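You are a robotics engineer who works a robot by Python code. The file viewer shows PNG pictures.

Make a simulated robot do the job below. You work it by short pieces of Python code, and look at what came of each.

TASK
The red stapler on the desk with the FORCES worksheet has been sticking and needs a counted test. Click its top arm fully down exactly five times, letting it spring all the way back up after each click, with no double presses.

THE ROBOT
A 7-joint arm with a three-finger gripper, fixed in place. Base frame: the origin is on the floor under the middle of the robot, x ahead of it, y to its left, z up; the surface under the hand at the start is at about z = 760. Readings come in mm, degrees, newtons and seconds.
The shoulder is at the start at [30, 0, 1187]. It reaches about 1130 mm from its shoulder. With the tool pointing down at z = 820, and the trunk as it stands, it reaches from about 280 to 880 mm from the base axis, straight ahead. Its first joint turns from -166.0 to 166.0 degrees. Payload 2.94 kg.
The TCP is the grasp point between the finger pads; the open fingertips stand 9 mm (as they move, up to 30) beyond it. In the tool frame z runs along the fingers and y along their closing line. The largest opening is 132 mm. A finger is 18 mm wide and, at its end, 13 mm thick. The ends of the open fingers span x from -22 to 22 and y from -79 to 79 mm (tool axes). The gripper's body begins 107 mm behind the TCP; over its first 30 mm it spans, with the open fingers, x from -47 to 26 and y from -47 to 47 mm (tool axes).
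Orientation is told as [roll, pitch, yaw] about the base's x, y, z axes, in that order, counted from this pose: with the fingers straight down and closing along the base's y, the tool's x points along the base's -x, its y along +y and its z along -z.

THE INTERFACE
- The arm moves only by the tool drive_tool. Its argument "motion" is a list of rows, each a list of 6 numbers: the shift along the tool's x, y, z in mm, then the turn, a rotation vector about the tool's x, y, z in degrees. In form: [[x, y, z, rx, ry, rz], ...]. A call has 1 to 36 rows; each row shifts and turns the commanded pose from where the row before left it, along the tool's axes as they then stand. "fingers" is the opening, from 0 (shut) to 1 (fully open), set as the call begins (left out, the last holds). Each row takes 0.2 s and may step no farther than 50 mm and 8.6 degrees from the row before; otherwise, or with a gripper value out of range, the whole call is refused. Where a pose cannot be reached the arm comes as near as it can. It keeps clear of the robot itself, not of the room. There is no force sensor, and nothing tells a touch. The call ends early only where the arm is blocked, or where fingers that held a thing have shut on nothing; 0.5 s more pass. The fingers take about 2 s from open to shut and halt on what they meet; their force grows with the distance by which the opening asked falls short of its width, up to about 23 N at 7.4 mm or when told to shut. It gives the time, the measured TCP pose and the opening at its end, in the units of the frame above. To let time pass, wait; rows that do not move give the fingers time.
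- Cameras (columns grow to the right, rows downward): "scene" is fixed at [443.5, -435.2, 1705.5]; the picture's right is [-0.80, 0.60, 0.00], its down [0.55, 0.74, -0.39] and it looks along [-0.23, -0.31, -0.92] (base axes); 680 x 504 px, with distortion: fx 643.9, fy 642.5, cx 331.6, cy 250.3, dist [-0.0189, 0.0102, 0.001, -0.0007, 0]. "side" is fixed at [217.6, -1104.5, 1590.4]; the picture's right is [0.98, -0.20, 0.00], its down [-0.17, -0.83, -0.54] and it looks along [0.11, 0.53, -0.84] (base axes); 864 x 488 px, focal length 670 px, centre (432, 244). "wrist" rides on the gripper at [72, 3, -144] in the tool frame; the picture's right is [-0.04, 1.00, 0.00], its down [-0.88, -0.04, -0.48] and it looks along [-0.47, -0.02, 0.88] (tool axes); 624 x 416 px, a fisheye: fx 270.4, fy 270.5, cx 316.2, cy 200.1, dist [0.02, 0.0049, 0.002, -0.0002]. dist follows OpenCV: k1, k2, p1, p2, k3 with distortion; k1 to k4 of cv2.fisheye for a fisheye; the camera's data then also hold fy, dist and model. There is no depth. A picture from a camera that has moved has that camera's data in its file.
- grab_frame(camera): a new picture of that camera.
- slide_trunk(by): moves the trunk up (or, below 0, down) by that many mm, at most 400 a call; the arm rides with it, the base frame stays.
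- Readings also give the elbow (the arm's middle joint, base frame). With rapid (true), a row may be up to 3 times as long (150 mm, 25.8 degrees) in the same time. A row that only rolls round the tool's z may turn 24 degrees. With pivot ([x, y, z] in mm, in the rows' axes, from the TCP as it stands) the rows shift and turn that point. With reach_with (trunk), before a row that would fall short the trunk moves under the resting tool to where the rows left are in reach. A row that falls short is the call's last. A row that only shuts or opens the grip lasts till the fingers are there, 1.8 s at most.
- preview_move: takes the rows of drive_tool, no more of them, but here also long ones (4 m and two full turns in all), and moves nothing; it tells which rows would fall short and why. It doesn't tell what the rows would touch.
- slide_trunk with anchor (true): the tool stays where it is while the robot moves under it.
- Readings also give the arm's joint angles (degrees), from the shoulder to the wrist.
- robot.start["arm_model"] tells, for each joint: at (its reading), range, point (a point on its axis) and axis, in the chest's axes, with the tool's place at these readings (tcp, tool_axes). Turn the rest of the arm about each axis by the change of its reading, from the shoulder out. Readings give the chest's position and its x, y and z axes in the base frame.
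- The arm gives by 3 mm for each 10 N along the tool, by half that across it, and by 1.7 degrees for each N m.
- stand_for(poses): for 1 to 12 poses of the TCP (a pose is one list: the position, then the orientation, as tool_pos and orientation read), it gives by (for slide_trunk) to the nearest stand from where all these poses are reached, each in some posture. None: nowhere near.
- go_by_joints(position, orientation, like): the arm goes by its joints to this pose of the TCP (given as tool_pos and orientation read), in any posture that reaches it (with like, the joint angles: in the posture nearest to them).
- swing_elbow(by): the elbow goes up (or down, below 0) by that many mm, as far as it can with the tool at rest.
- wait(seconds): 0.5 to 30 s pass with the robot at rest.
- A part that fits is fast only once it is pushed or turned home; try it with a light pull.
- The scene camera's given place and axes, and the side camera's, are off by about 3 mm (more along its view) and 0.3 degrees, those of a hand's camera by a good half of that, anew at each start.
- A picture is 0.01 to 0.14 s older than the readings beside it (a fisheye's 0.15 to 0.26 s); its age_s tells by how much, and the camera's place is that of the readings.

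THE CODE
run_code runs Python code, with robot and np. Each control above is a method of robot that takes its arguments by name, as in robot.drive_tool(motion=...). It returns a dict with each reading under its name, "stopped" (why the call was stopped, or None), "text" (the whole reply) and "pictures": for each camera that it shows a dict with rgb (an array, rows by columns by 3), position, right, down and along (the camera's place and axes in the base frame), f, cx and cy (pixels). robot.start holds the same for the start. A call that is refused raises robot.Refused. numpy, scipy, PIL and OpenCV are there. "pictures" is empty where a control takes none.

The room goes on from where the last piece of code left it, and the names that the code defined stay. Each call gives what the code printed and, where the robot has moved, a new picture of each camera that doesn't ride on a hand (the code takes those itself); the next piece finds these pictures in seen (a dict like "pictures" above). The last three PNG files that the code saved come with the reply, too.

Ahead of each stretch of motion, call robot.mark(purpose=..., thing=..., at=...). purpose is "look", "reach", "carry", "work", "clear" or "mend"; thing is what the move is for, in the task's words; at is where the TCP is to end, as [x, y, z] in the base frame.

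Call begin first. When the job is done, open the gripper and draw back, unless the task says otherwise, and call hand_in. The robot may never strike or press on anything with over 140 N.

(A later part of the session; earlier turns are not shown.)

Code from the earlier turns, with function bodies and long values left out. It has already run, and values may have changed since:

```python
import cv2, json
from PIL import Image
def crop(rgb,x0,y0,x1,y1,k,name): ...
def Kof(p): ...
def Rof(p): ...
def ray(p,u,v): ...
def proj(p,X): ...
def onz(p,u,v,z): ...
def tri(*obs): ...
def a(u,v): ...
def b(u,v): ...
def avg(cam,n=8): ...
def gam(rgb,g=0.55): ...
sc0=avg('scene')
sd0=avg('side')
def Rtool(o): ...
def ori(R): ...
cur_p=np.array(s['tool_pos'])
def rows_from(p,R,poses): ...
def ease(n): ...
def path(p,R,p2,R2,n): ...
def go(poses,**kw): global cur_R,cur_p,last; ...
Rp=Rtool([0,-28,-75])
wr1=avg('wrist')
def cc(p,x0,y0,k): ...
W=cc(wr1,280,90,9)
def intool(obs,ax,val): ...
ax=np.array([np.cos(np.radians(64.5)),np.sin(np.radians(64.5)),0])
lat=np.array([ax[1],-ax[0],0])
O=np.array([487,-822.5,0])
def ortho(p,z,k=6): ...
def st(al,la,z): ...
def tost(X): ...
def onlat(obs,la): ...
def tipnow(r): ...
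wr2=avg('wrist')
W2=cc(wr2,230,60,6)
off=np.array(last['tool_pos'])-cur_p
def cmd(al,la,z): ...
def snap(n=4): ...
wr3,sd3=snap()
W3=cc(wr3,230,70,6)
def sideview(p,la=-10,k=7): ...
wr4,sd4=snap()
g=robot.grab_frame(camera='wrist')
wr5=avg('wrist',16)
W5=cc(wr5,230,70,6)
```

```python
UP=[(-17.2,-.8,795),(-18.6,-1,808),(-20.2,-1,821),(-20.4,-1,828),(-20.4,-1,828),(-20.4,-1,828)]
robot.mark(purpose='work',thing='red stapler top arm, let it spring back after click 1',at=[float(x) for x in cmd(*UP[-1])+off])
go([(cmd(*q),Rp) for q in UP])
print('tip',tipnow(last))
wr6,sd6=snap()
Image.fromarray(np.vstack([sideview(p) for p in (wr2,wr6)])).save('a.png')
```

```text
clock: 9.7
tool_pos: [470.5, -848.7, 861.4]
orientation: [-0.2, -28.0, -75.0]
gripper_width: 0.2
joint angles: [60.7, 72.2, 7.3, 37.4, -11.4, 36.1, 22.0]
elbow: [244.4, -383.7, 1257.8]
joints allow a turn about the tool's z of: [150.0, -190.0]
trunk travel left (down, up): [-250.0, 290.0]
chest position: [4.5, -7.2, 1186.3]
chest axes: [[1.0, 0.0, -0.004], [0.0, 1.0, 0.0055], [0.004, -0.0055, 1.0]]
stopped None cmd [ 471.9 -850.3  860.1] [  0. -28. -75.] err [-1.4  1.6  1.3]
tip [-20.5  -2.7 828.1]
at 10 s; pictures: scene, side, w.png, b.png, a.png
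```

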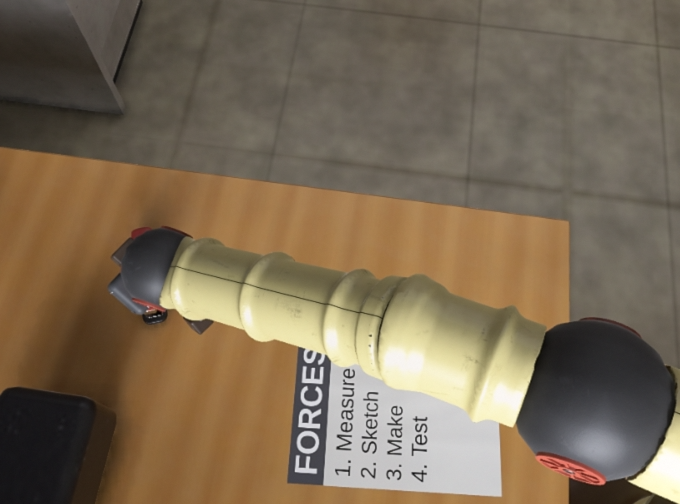

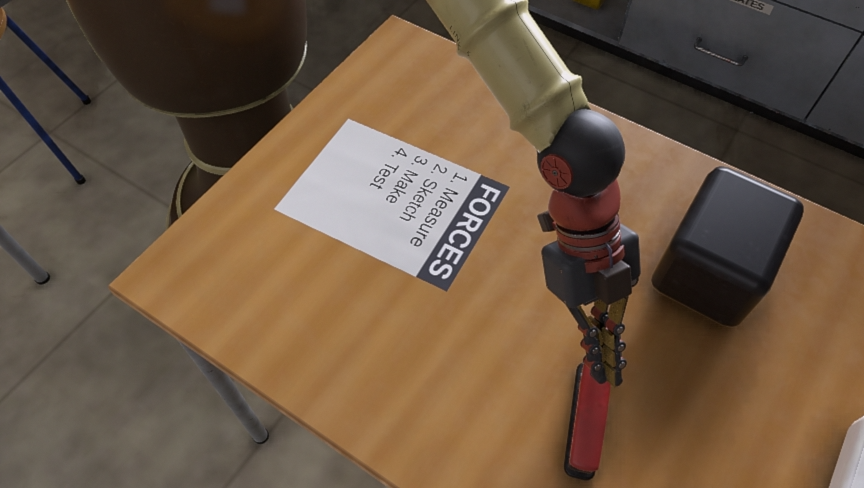

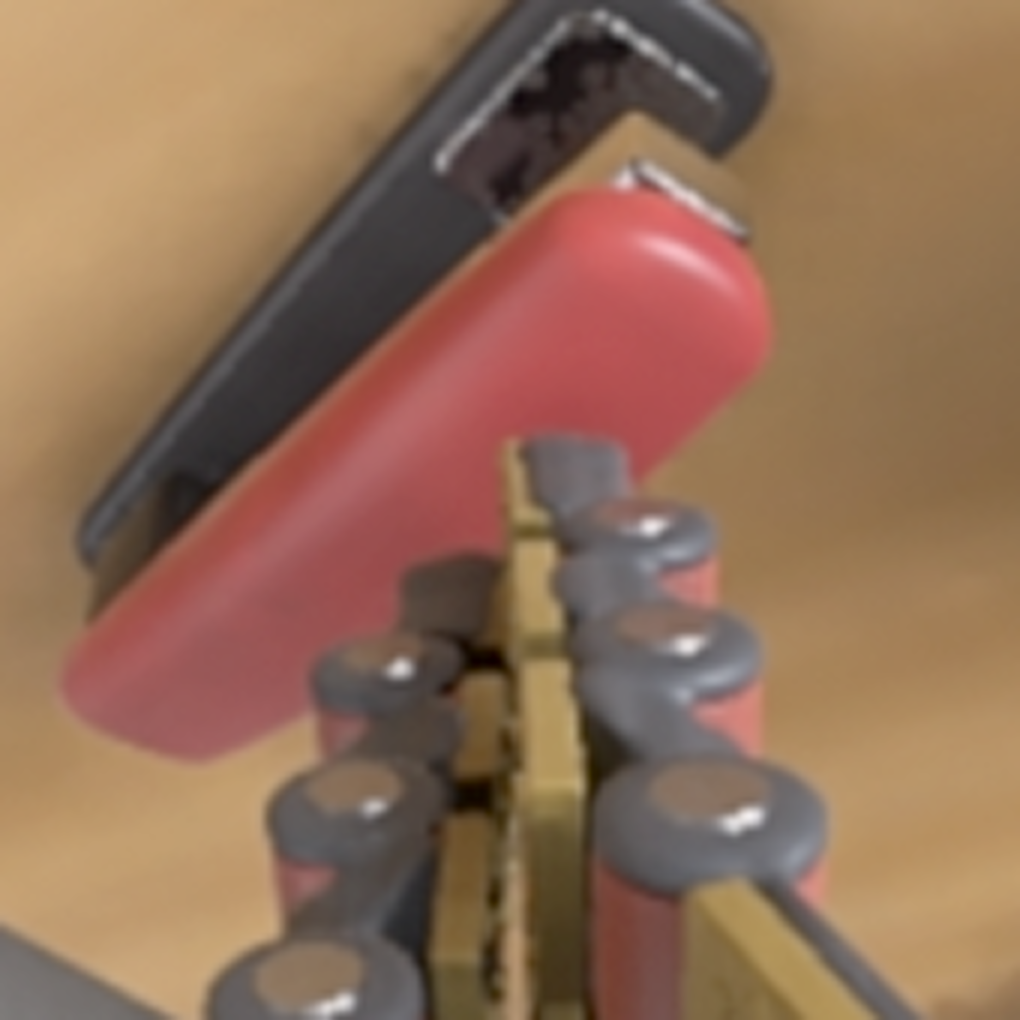

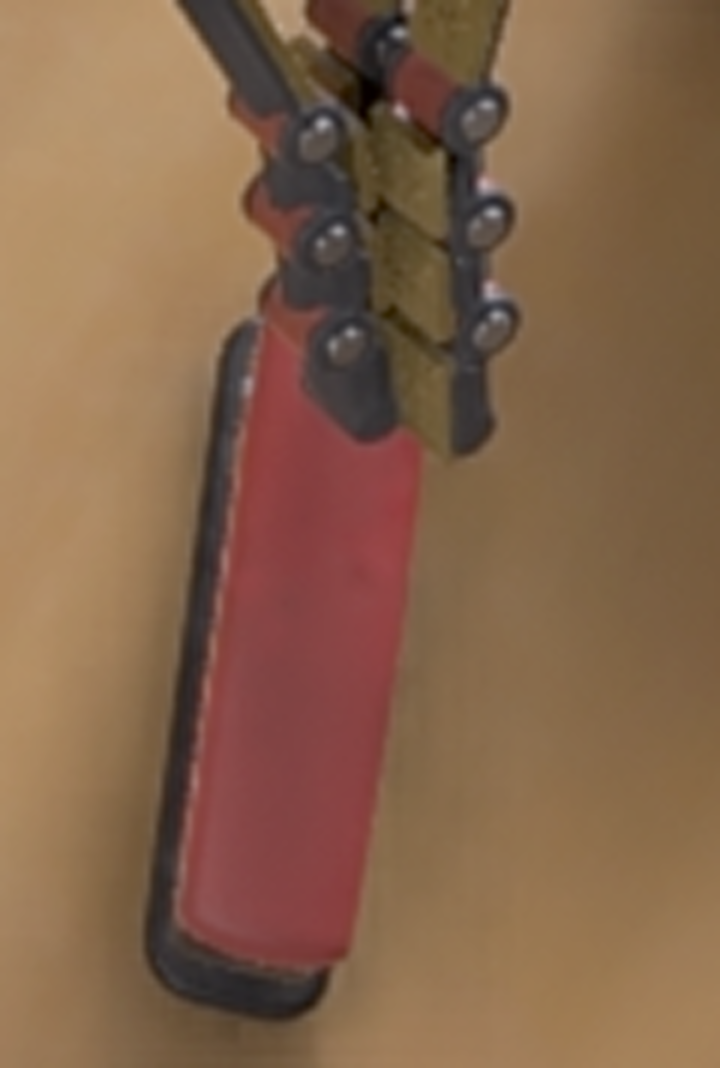

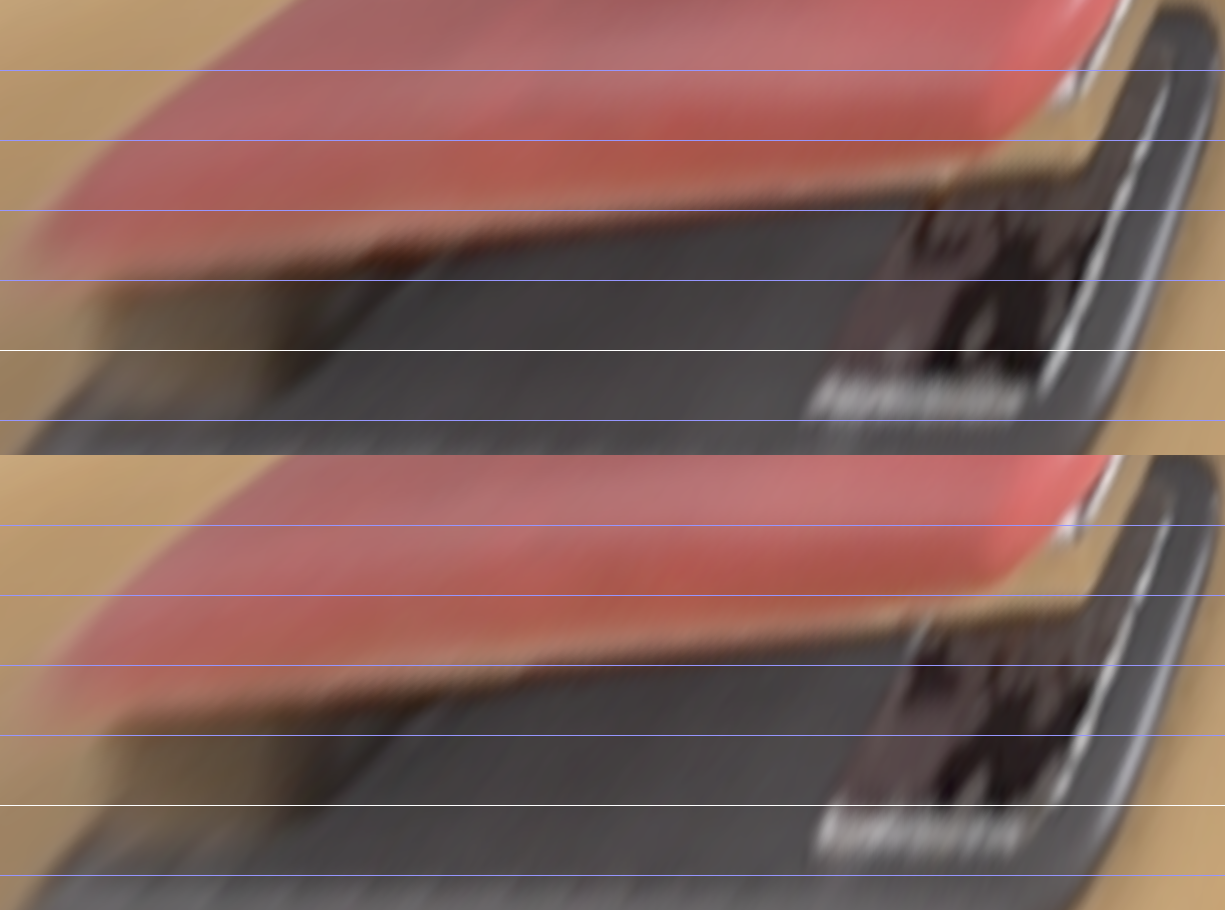

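```python
DOWN=[(-20.2,-.5,820),(-19.2,-.5,811),(-17.8,-.5,802),(-17.2,-.3,793),(-17.2,.2,786),(-17.2,.2,786)]
clicks=1; log={}
def click(up=True):
    global clicks
    n=clicks+1
    robot.mark(purpose='work',thing=f'red stapler top arm, click {n}',at=[float(x) for x in cmd(-17.2,-1,801)+off])
    r=go([(cmd(*q),Rp) for q in DOWN]); clicks=n
    t=tipnow(r); print('click',n,'bottom tip',t)
    log[n]={'down':avg('wrist',3),'tip':t}
    assert r['stopped'] is None and t[2]<801.4
    if up:
        robot.mark(purpose='work',thing=f'red stapler top arm, let it spring back after click {n}',at=[float(x) for x in cmd(*UP[-1])+off])
        r=go([(cmd(*q),Rp) for q in UP]); print('top tip',tipnow(r))
        log[n]['up']=avg('wrist',3); log[n]['side']=avg('side',3)
def tiles(ps,name,k=4):
    Image.fromarray(np.hstack([cv2.resize(gam(p['rgb'][55:225,235:370],.7),None,fx=k,fy=k,interpolation=cv2.INTER_CUBIC) for p in ps])).save(name)
click()
tiles([wr4,log[2]['down']],'a.png'); tiles([wr6,log[2]['up']],'b.png')
```

```text
clock: 10.9
tool_pos: [474.4, -845.3, 834.5]
orientation: [0.1, -28.4, -75.0]
gripper_width: 0.2
joint angles: [60.4, 75.9, 6.9, 34.8, -11.8, 35.2, 22.6]
elbow: [250.9, -385.6, 1224.7]
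joints allow a turn about the tool's z of: [150.0, -190.0]
trunk travel left (down, up): [-250.0, 290.0]
chest position: [1.7, -2.8, 1185.3]
chest axes: [[1.0, -0.0001, -0.0018], [0.0001, 1.0, 0.0018], [0.0018, -0.0018, 1.0]]
stopped None cmd [ 474.4 -847.9  818.1] [  0. -28. -75.] err [ 0.   2.6 16.4]
click 2 bottom tip [-15.8  -0.4 801.2]
clock: 12.2
tool_pos: [471.6, -849.9, 860.4]
orientation: [0.0, -27.9, -75.0]
gripper_width: 0.2
joint angles: [60.7, 72.3, 7.3, 37.2, -11.4, 36.2, 22.0]
elbow: [245.3, -386.3, 1257.8]
joints allow a turn about the tool's z of: [150.0, -190.0]
trunk travel left (down, up): [-250.0, 290.0]
chest position: [5.3, -6.1, 1185.8]
chest axes: [[1.0, 0.0, -0.004], [0.0, 1.0, 0.0055], [0.004, -0.0055, 1.0]]
stopped None cmd [ 471.9 -850.3  860.1] [  0. -28. -75.] err [-0.3  0.4  0.3]
top tip [-21.   -1.1 827.1]
at 12 s; pictures: scene, side, a.png, b.png
```

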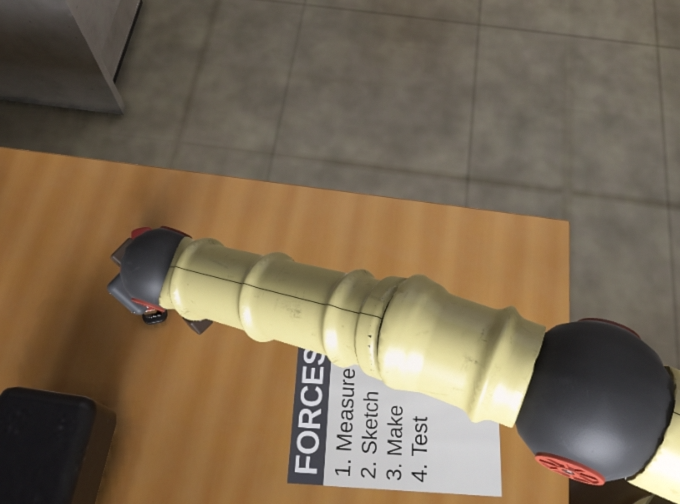

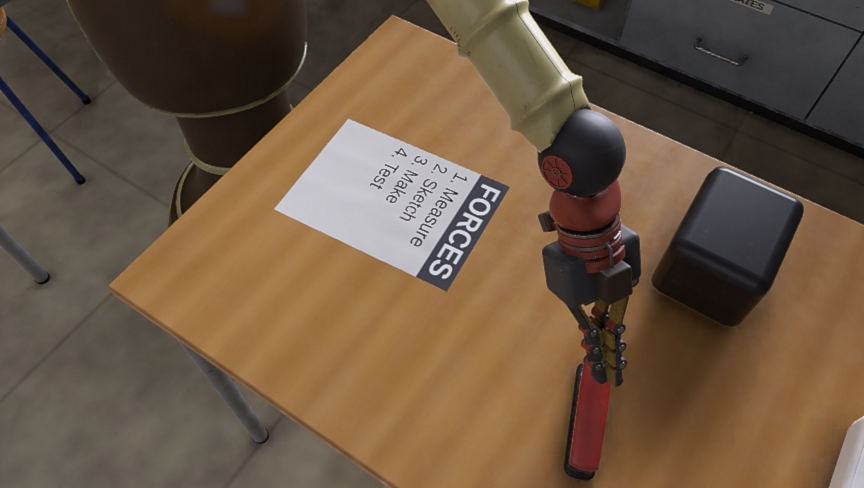

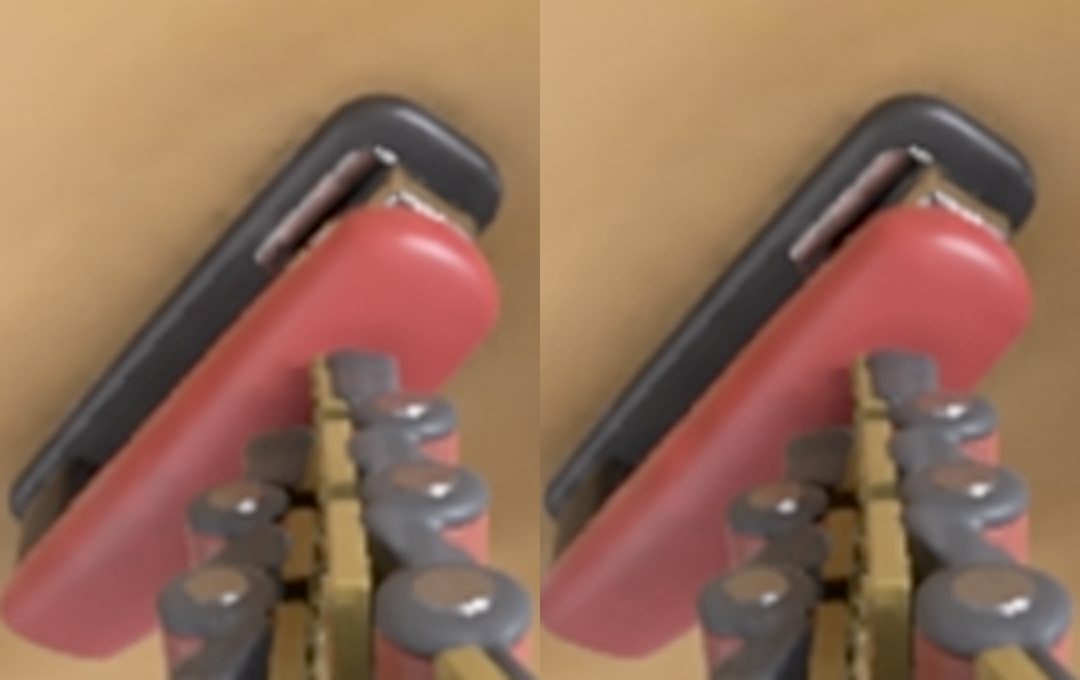

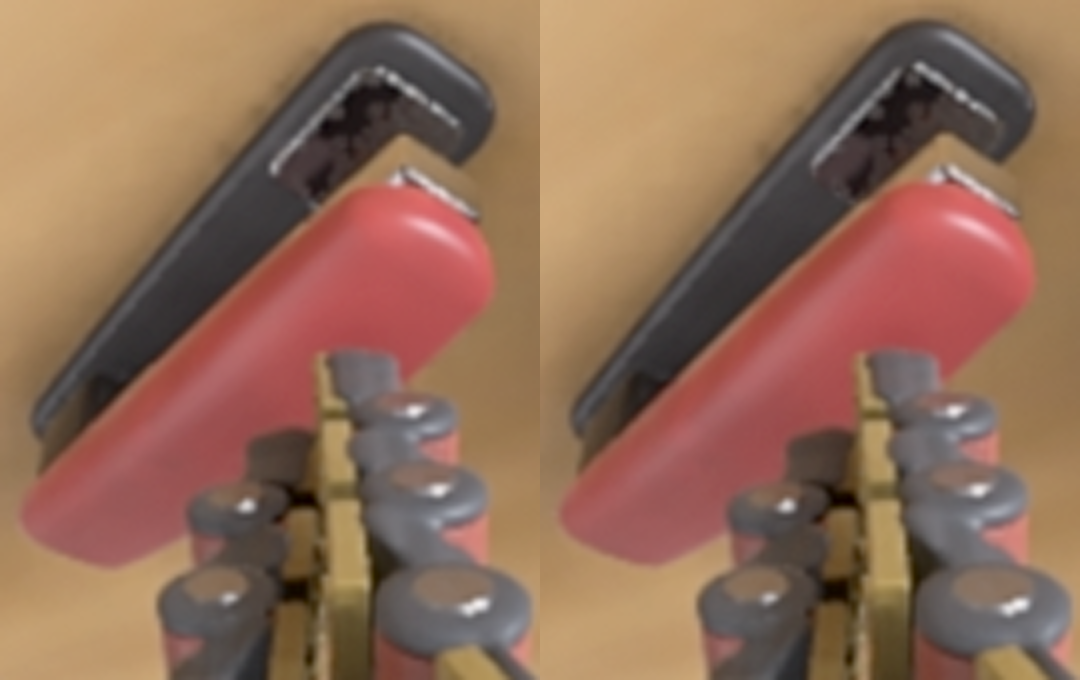

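```python
def click(up=True):
    global clicks
    n=clicks+1
    robot.mark(purpose='work',thing=f'red stapler top arm, click {n}',at=[float(x) for x in cmd(-17.2,-1,801)+off])
    r=go([(cmd(*q),Rp) for q in DOWN]); clicks=n
    t=tipnow(r); print('click',n,'bottom tip',t)
    log[n]={'down':avg('wrist',3),'tip':t}
    assert r['stopped'] is None and t[2]<802.5
    if up:
        robot.mark(purpose='work',thing=f'red stapler top arm, let it spring back after click {n}',at=[float(x) for x in cmd(*UP[-1])+off])
        r=go([(cmd(*q),Rp) for q in UP]); print('top tip',tipnow(r))
        log[n]['up']=avg('wrist',3); log[n]['side']=avg('side',3)
click()
tiles([wr4,log[3]['down']],'a.png'); tiles([wr6,log[3]['up']],'b.png')
```

```text
clock: 13.6
tool_pos: [474.1, -847.0, 834.9]
orientation: [0.1, -28.0, -75.1]
gripper_width: 0.2
joint angles: [60.5, 76.6, 6.4, 33.9, -11.3, 36.2, 22.1]
elbow: [248.9, -386.3, 1222.5]
joints allow a turn about the tool's z of: [150.0, -190.0]
trunk travel left (down, up): [-250.0, 290.0]
chest position: [2.2, -2.1, 1186.0]
chest axes: [[1.0, 0.0, -0.0019], [0.0, 1.0, 0.0015], [0.0019, -0.0015, 1.0]]
stopped None cmd [ 474.4 -847.9  818.1] [  0. -28. -75.] err [-0.3  0.9 16.8]
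click 3 bottom tip [-17.3  -0.  801.6]
clock: 15.3
tool_pos: [473.3, -847.5, 862.1]
orientation: [-0.1, -27.9, -75.1]
gripper_width: 0.2
joint angles: [60.6, 71.9, 7.6, 37.4, -11.5, 36.1, 22.2]
elbow: [249.3, -383.8, 1257.7]
joints allow a turn about the tool's z of: [150.0, -190.0]
trunk travel left (down, up): [-250.0, 290.0]
chest position: [5.2, -6.6, 1186.9]
chest axes: [[1.0, 0.0, -0.0039], [0.0, 1.0, 0.0054], [0.0039, -0.0054, 1.0]]
stopped None cmd [ 471.9 -850.3  860.1] [  0. -28. -75.] err [1.4 2.8 2. ]
top tip [-18.1  -0.6 828.8]
at 15 s; pictures: scene, side, a.png, b.png
```

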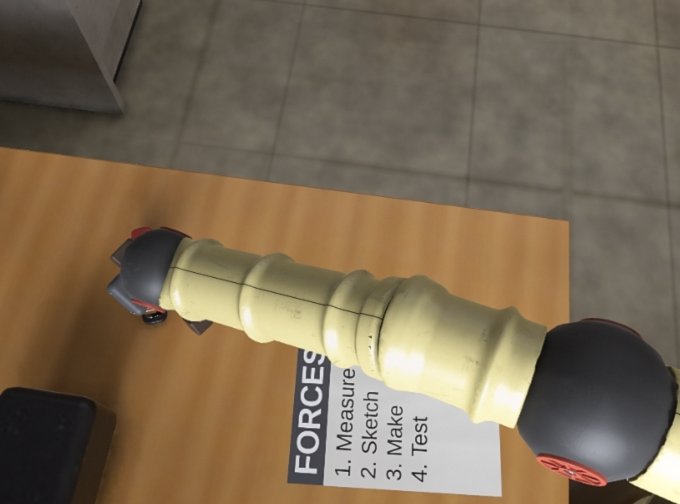

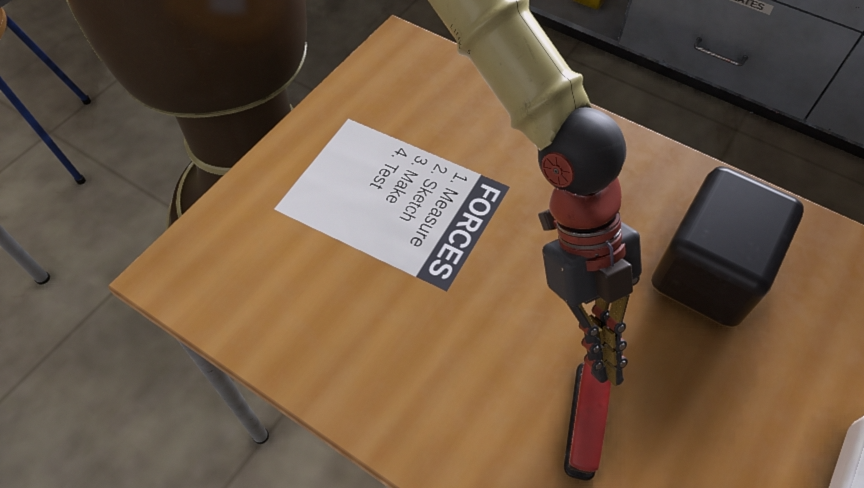

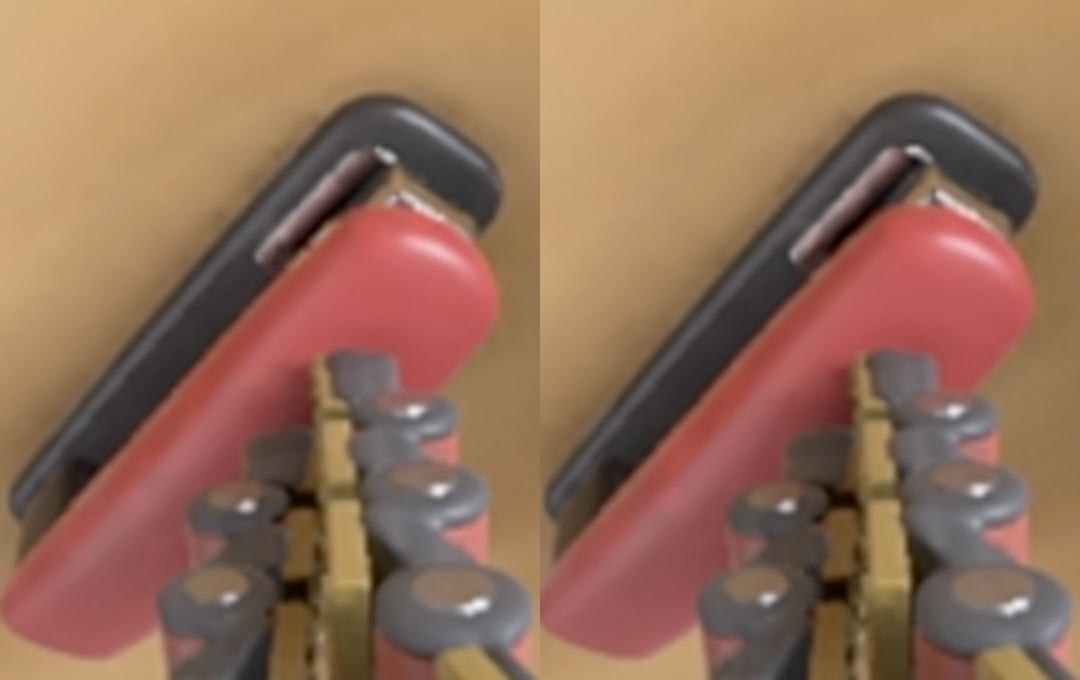

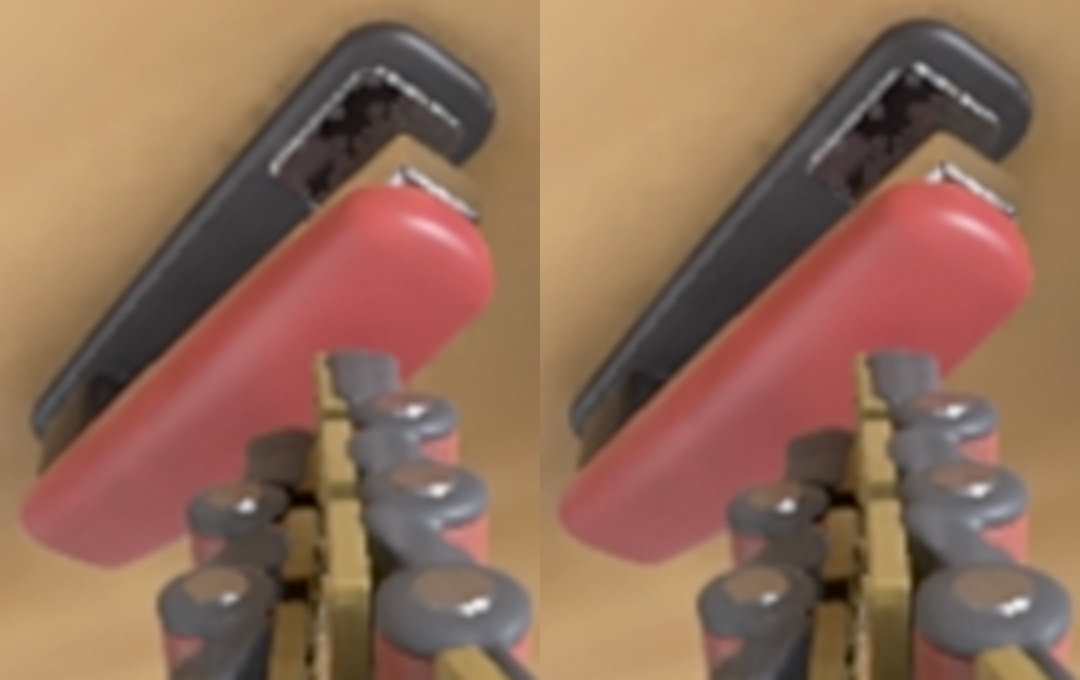

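```python
click()
tiles([wr4,log[4]['down']],'a.png'); tiles([wr6,log[4]['up']],'b.png')
```

```text
clock: 16.5
tool_pos: [474.2, -845.2, 835.3]
orientation: [0.2, -28.1, -75.0]
gripper_width: 0.2
joint angles: [60.5, 76.0, 7.0, 34.4, -11.4, 35.7, 22.3]
elbow: [249.2, -385.8, 1227.4]
joints allow a turn about the tool's z of: [150.0, -190.0]
trunk travel left (down, up): [-250.0, 290.0]
chest position: [3.3, -1.7, 1186.2]
chest axes: [[1.0, 0.0, -0.0019], [0.0, 1.0, 0.0014], [0.0019, -0.0014, 1.0]]
stopped None cmd [ 474.4 -847.9  818.1] [  0. -28. -75.] err [-0.2  2.7 17.2]
click 4 bottom tip [-15.6  -0.7 802. ]
clock: 17.8
tool_pos: [471.2, -847.4, 860.9]
orientation: [-0.1, -27.8, -75.0]
gripper_width: 0.2
joint angles: [60.7, 71.7, 8.0, 37.5, -11.4, 35.9, 22.1]
elbow: [244.8, -384.3, 1255.6]
joints allow a turn about the tool's z of: [150.0, -190.0]
trunk travel left (down, up): [-250.0, 290.0]
chest position: [5.4, -6.1, 1185.3]
chest axes: [[1.0, -0.0001, -0.004], [0.0001, 1.0, 0.0053], [0.004, -0.0053, 1.0]]
stopped None cmd [ 471.9 -850.3  860.1] [  0. -28. -75.] err [-0.7  2.9  0.8]
top tip [-18.9  -2.6 827.6]
at 18 s; pictures: scene, side, a.png, b.png
```

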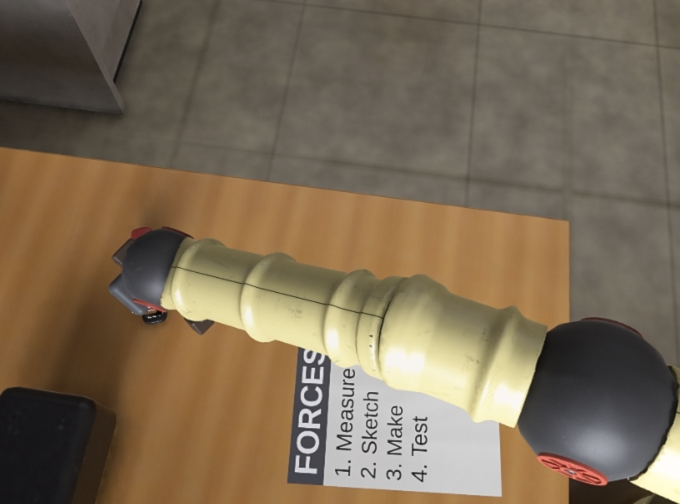

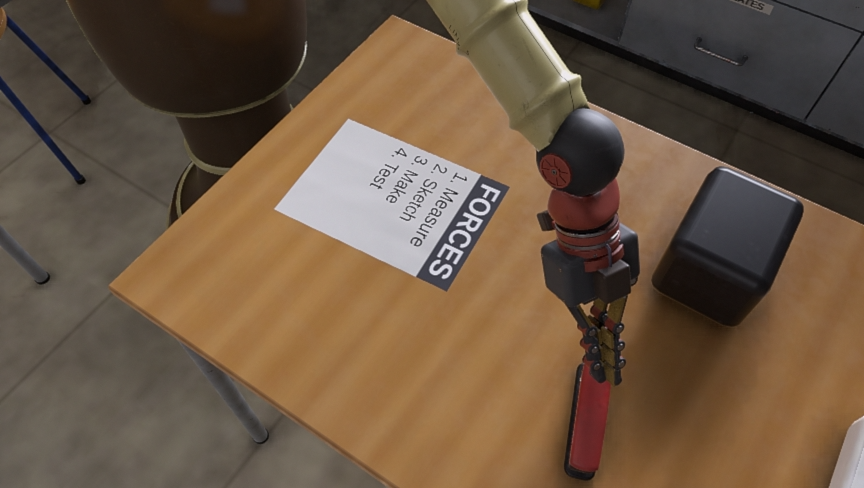

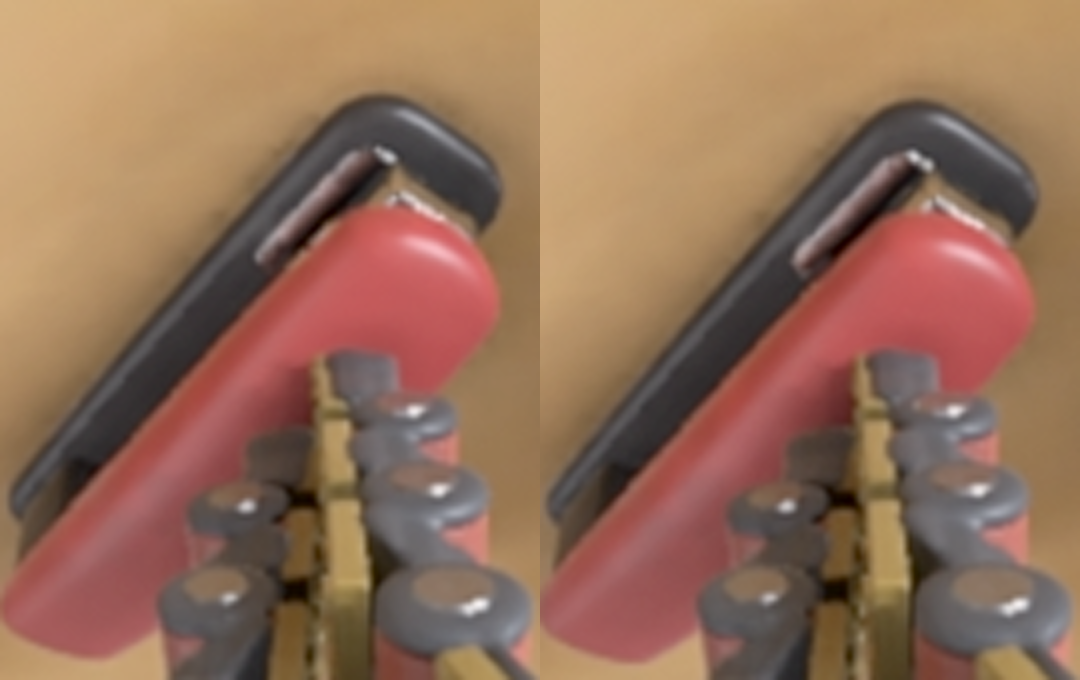

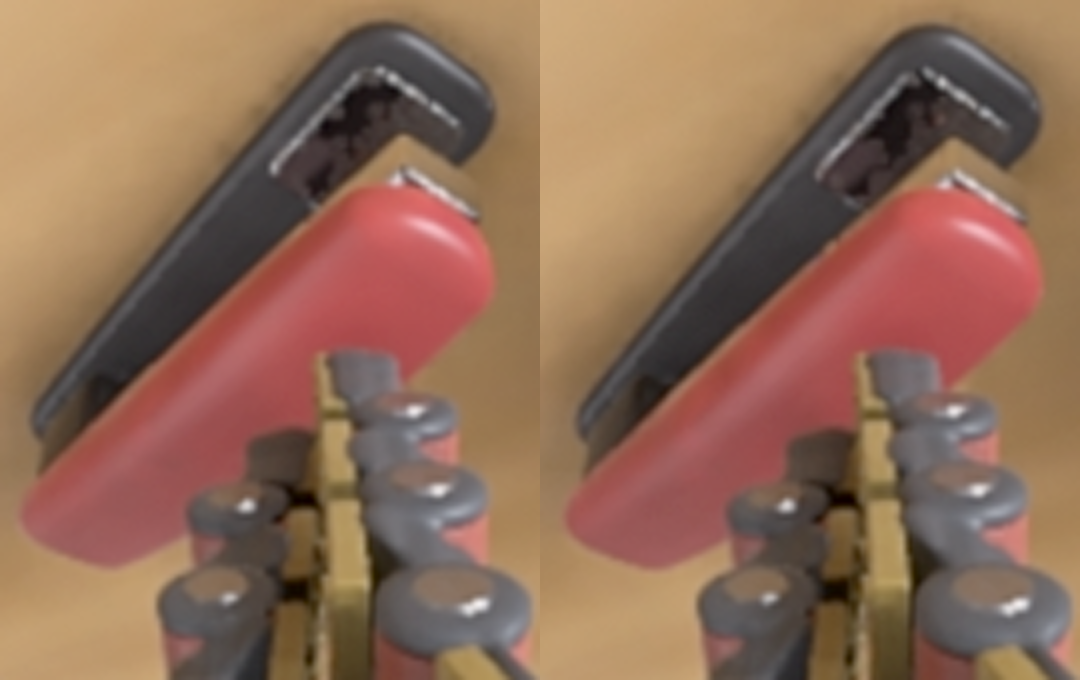

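```python
click(up=False)
robot.mark(purpose='work',thing='red stapler top arm, let it spring back after click 5',at=[float(x) for x in cmd(-20.4,-1,834)+off])
go([(cmd(*q),Rp) for q in UP[:3]+[(-20.4,-1,834)]])
end=np.array([390,-730,1000.]); p0=cur_p.copy(); pc=p0+[-10,15,80]
robot.mark(purpose='clear',thing='red stapler',at=[float(x) for x in end])
go([((1-t)**2*p0+2*t*(1-t)*pc+t*t*end,Rp) for t in ease(10)],fingers=1)
scE=avg('scene'); sdE=avg('side'); wrE=avg('wrist')
tiles([wr4,log[5]['down']],'a.png')
def two(p,q,x0,y0,x1,y1,k): return np.hstack([cv2.resize(gam(r['rgb'][y0:y1,x0:x1],.7),None,fx=k,fy=k,interpolation=cv2.INTER_CUBIC) for r in (p,q)])
Image.fromarray(np.hstack([two(sc0,scE,115,200,185,343,5),two(sd0,sdE,552,345,622,488,5)])).save('b.png')
crop(wrE['rgb'],0,0,624,416,2,'w.png')
print('clicks',clicks)
```

```text
clock: 19.1
tool_pos: [472.8, -844.4, 834.3]
orientation: [0.1, -28.3, -75.0]
gripper_width: 0.2
joint angles: [60.4, 75.8, 7.2, 34.5, -11.7, 35.5, 22.5]
elbow: [248.4, -385.7, 1229.5]
joints allow a turn about the tool's z of: [150.0, -190.0]
trunk travel left (down, up): [-250.0, 290.0]
chest position: [1.5, -2.7, 1184.9]
chest axes: [[1.0, -0.0001, -0.0017], [0.0001, 1.0, 0.0017], [0.0017, -0.0017, 1.0]]
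stopped None cmd [ 474.4 -847.9  818.1] [  0. -28. -75.] err [-1.6  3.5 16.2]
click 5 bottom tip [-15.6  -2.2 801. ]
clock: 20.4
tool_pos: [471.1, -848.1, 866.2]
orientation: [-0.2, -27.9, -74.9]
gripper_width: 0.2
joint angles: [60.7, 71.4, 7.9, 37.4, -11.3, 36.4, 21.9]
elbow: [244.2, -381.9, 1258.0]
joints allow a turn about the tool's z of: [150.0, -190.0]
trunk travel left (down, up): [-250.0, 290.0]
chest position: [5.0, -6.2, 1185.5]
chest axes: [[1.0, 0.0001, -0.0039], [0.0, 1.0, 0.0052], [0.0039, -0.0052, 1.0]]
stopped None cmd [ 471.9 -850.3  866.1] [  0. -28. -75.] err [-0.8  2.2  0.1]
clock: 22.9
tool_pos: [390.9, -728.4, 1001.7]
orientation: [-0.2, -27.9, -75.0]
gripper_width: 132.2
joint angles: [61.6, 33.9, 21.6, 72.6, -14.9, 25.1, 25.5]
elbow: [189.8, -295.0, 1465.4]
joints allow a turn about the tool's z of: [150.0, -200.0]
trunk travel left (down, up): [-250.0, 290.0]
chest position: [3.4, -5.3, 1186.0]
chest axes: [[1.0, 0.0, -0.0032], [0.0, 1.0, 0.0041], [0.0032, -0.0041, 1.0]]
stopped None cmd [ 390. -730. 1000.] [  0. -28. -75.] err [0.9 1.6 1.7]
clicks 5
at 23 s; pictures: scene, side, a.png, b.png, w.png
```

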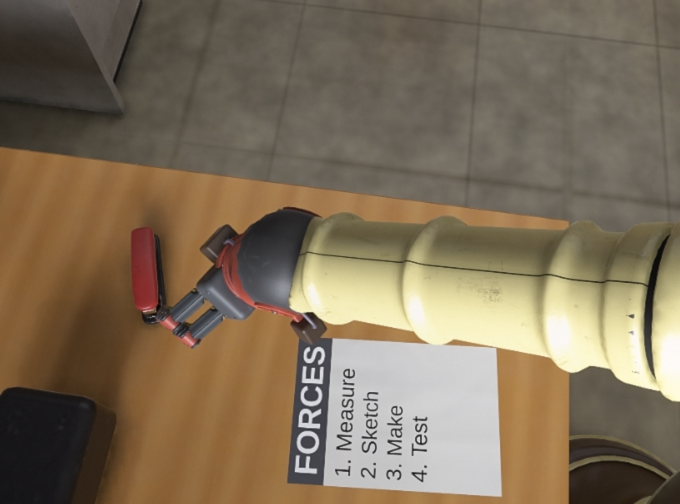

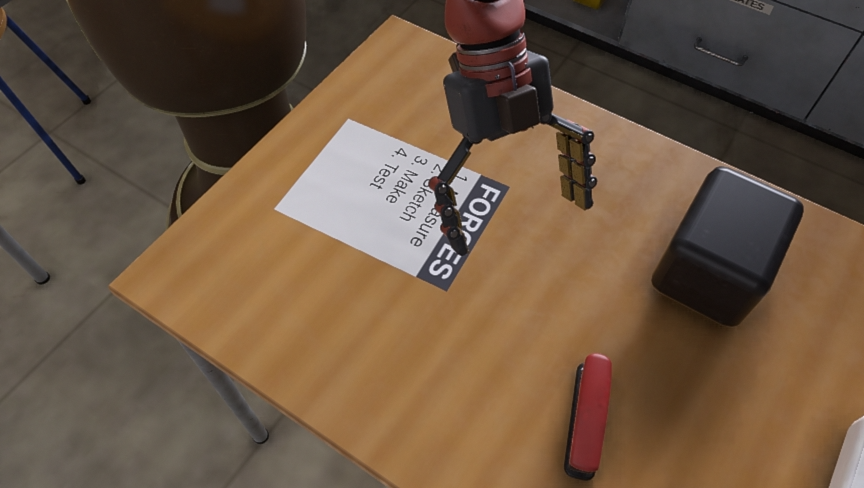

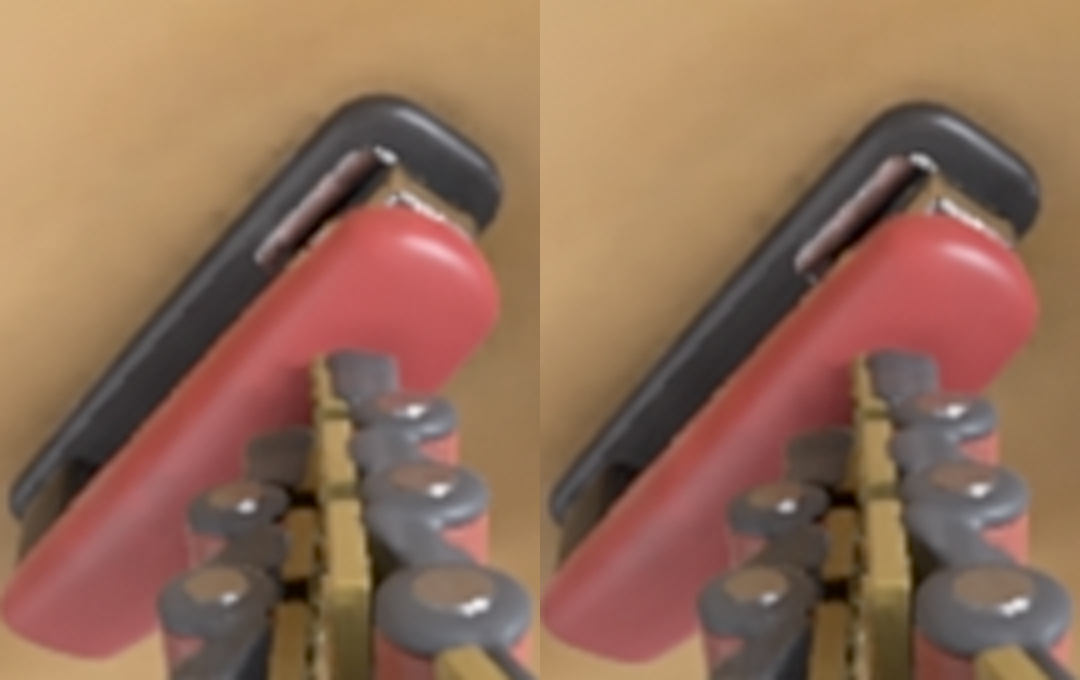

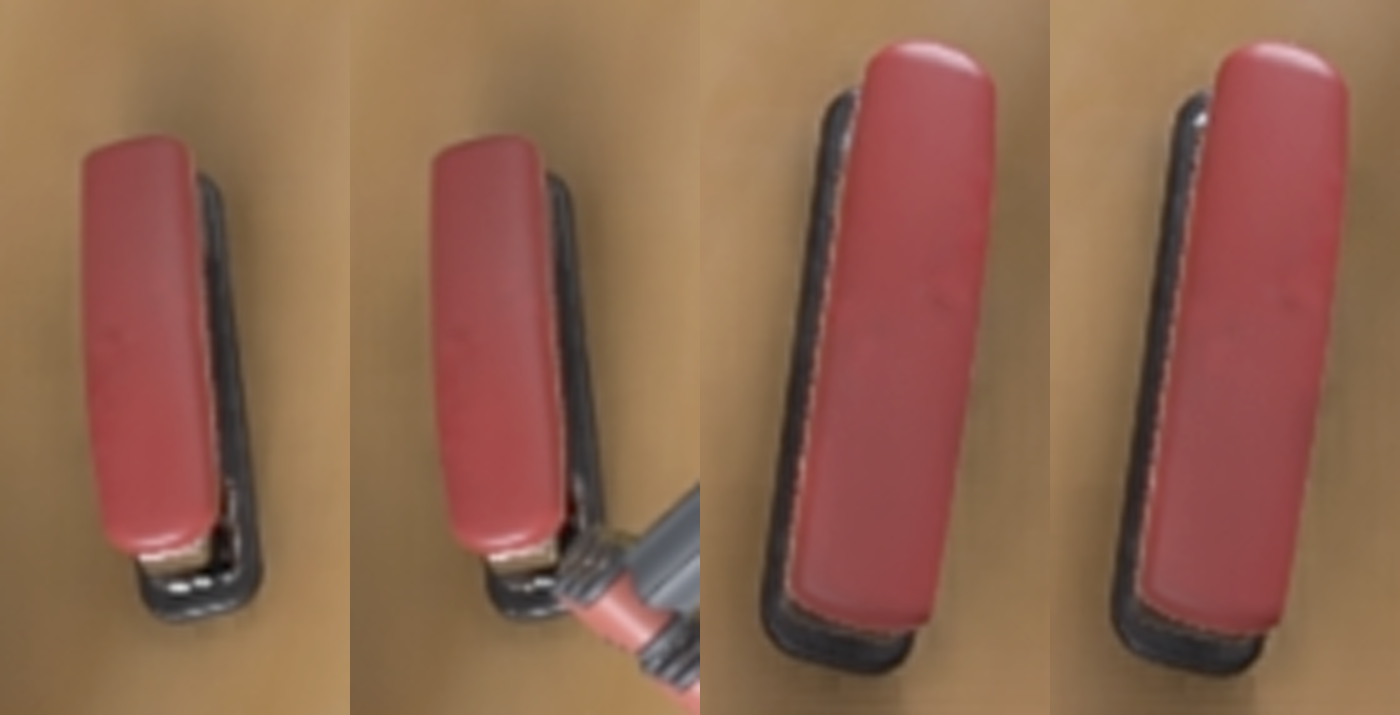

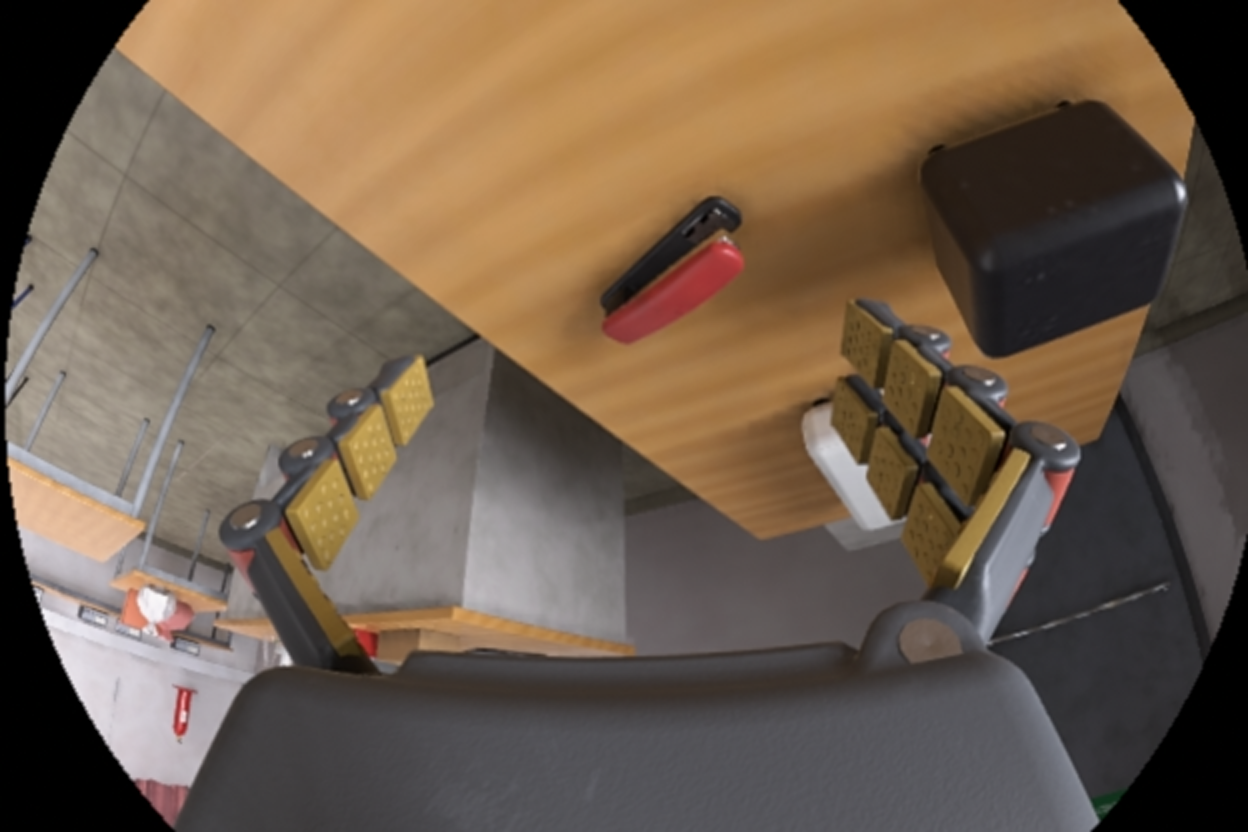

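Request:
hand_in()

```text
Handed in.
```

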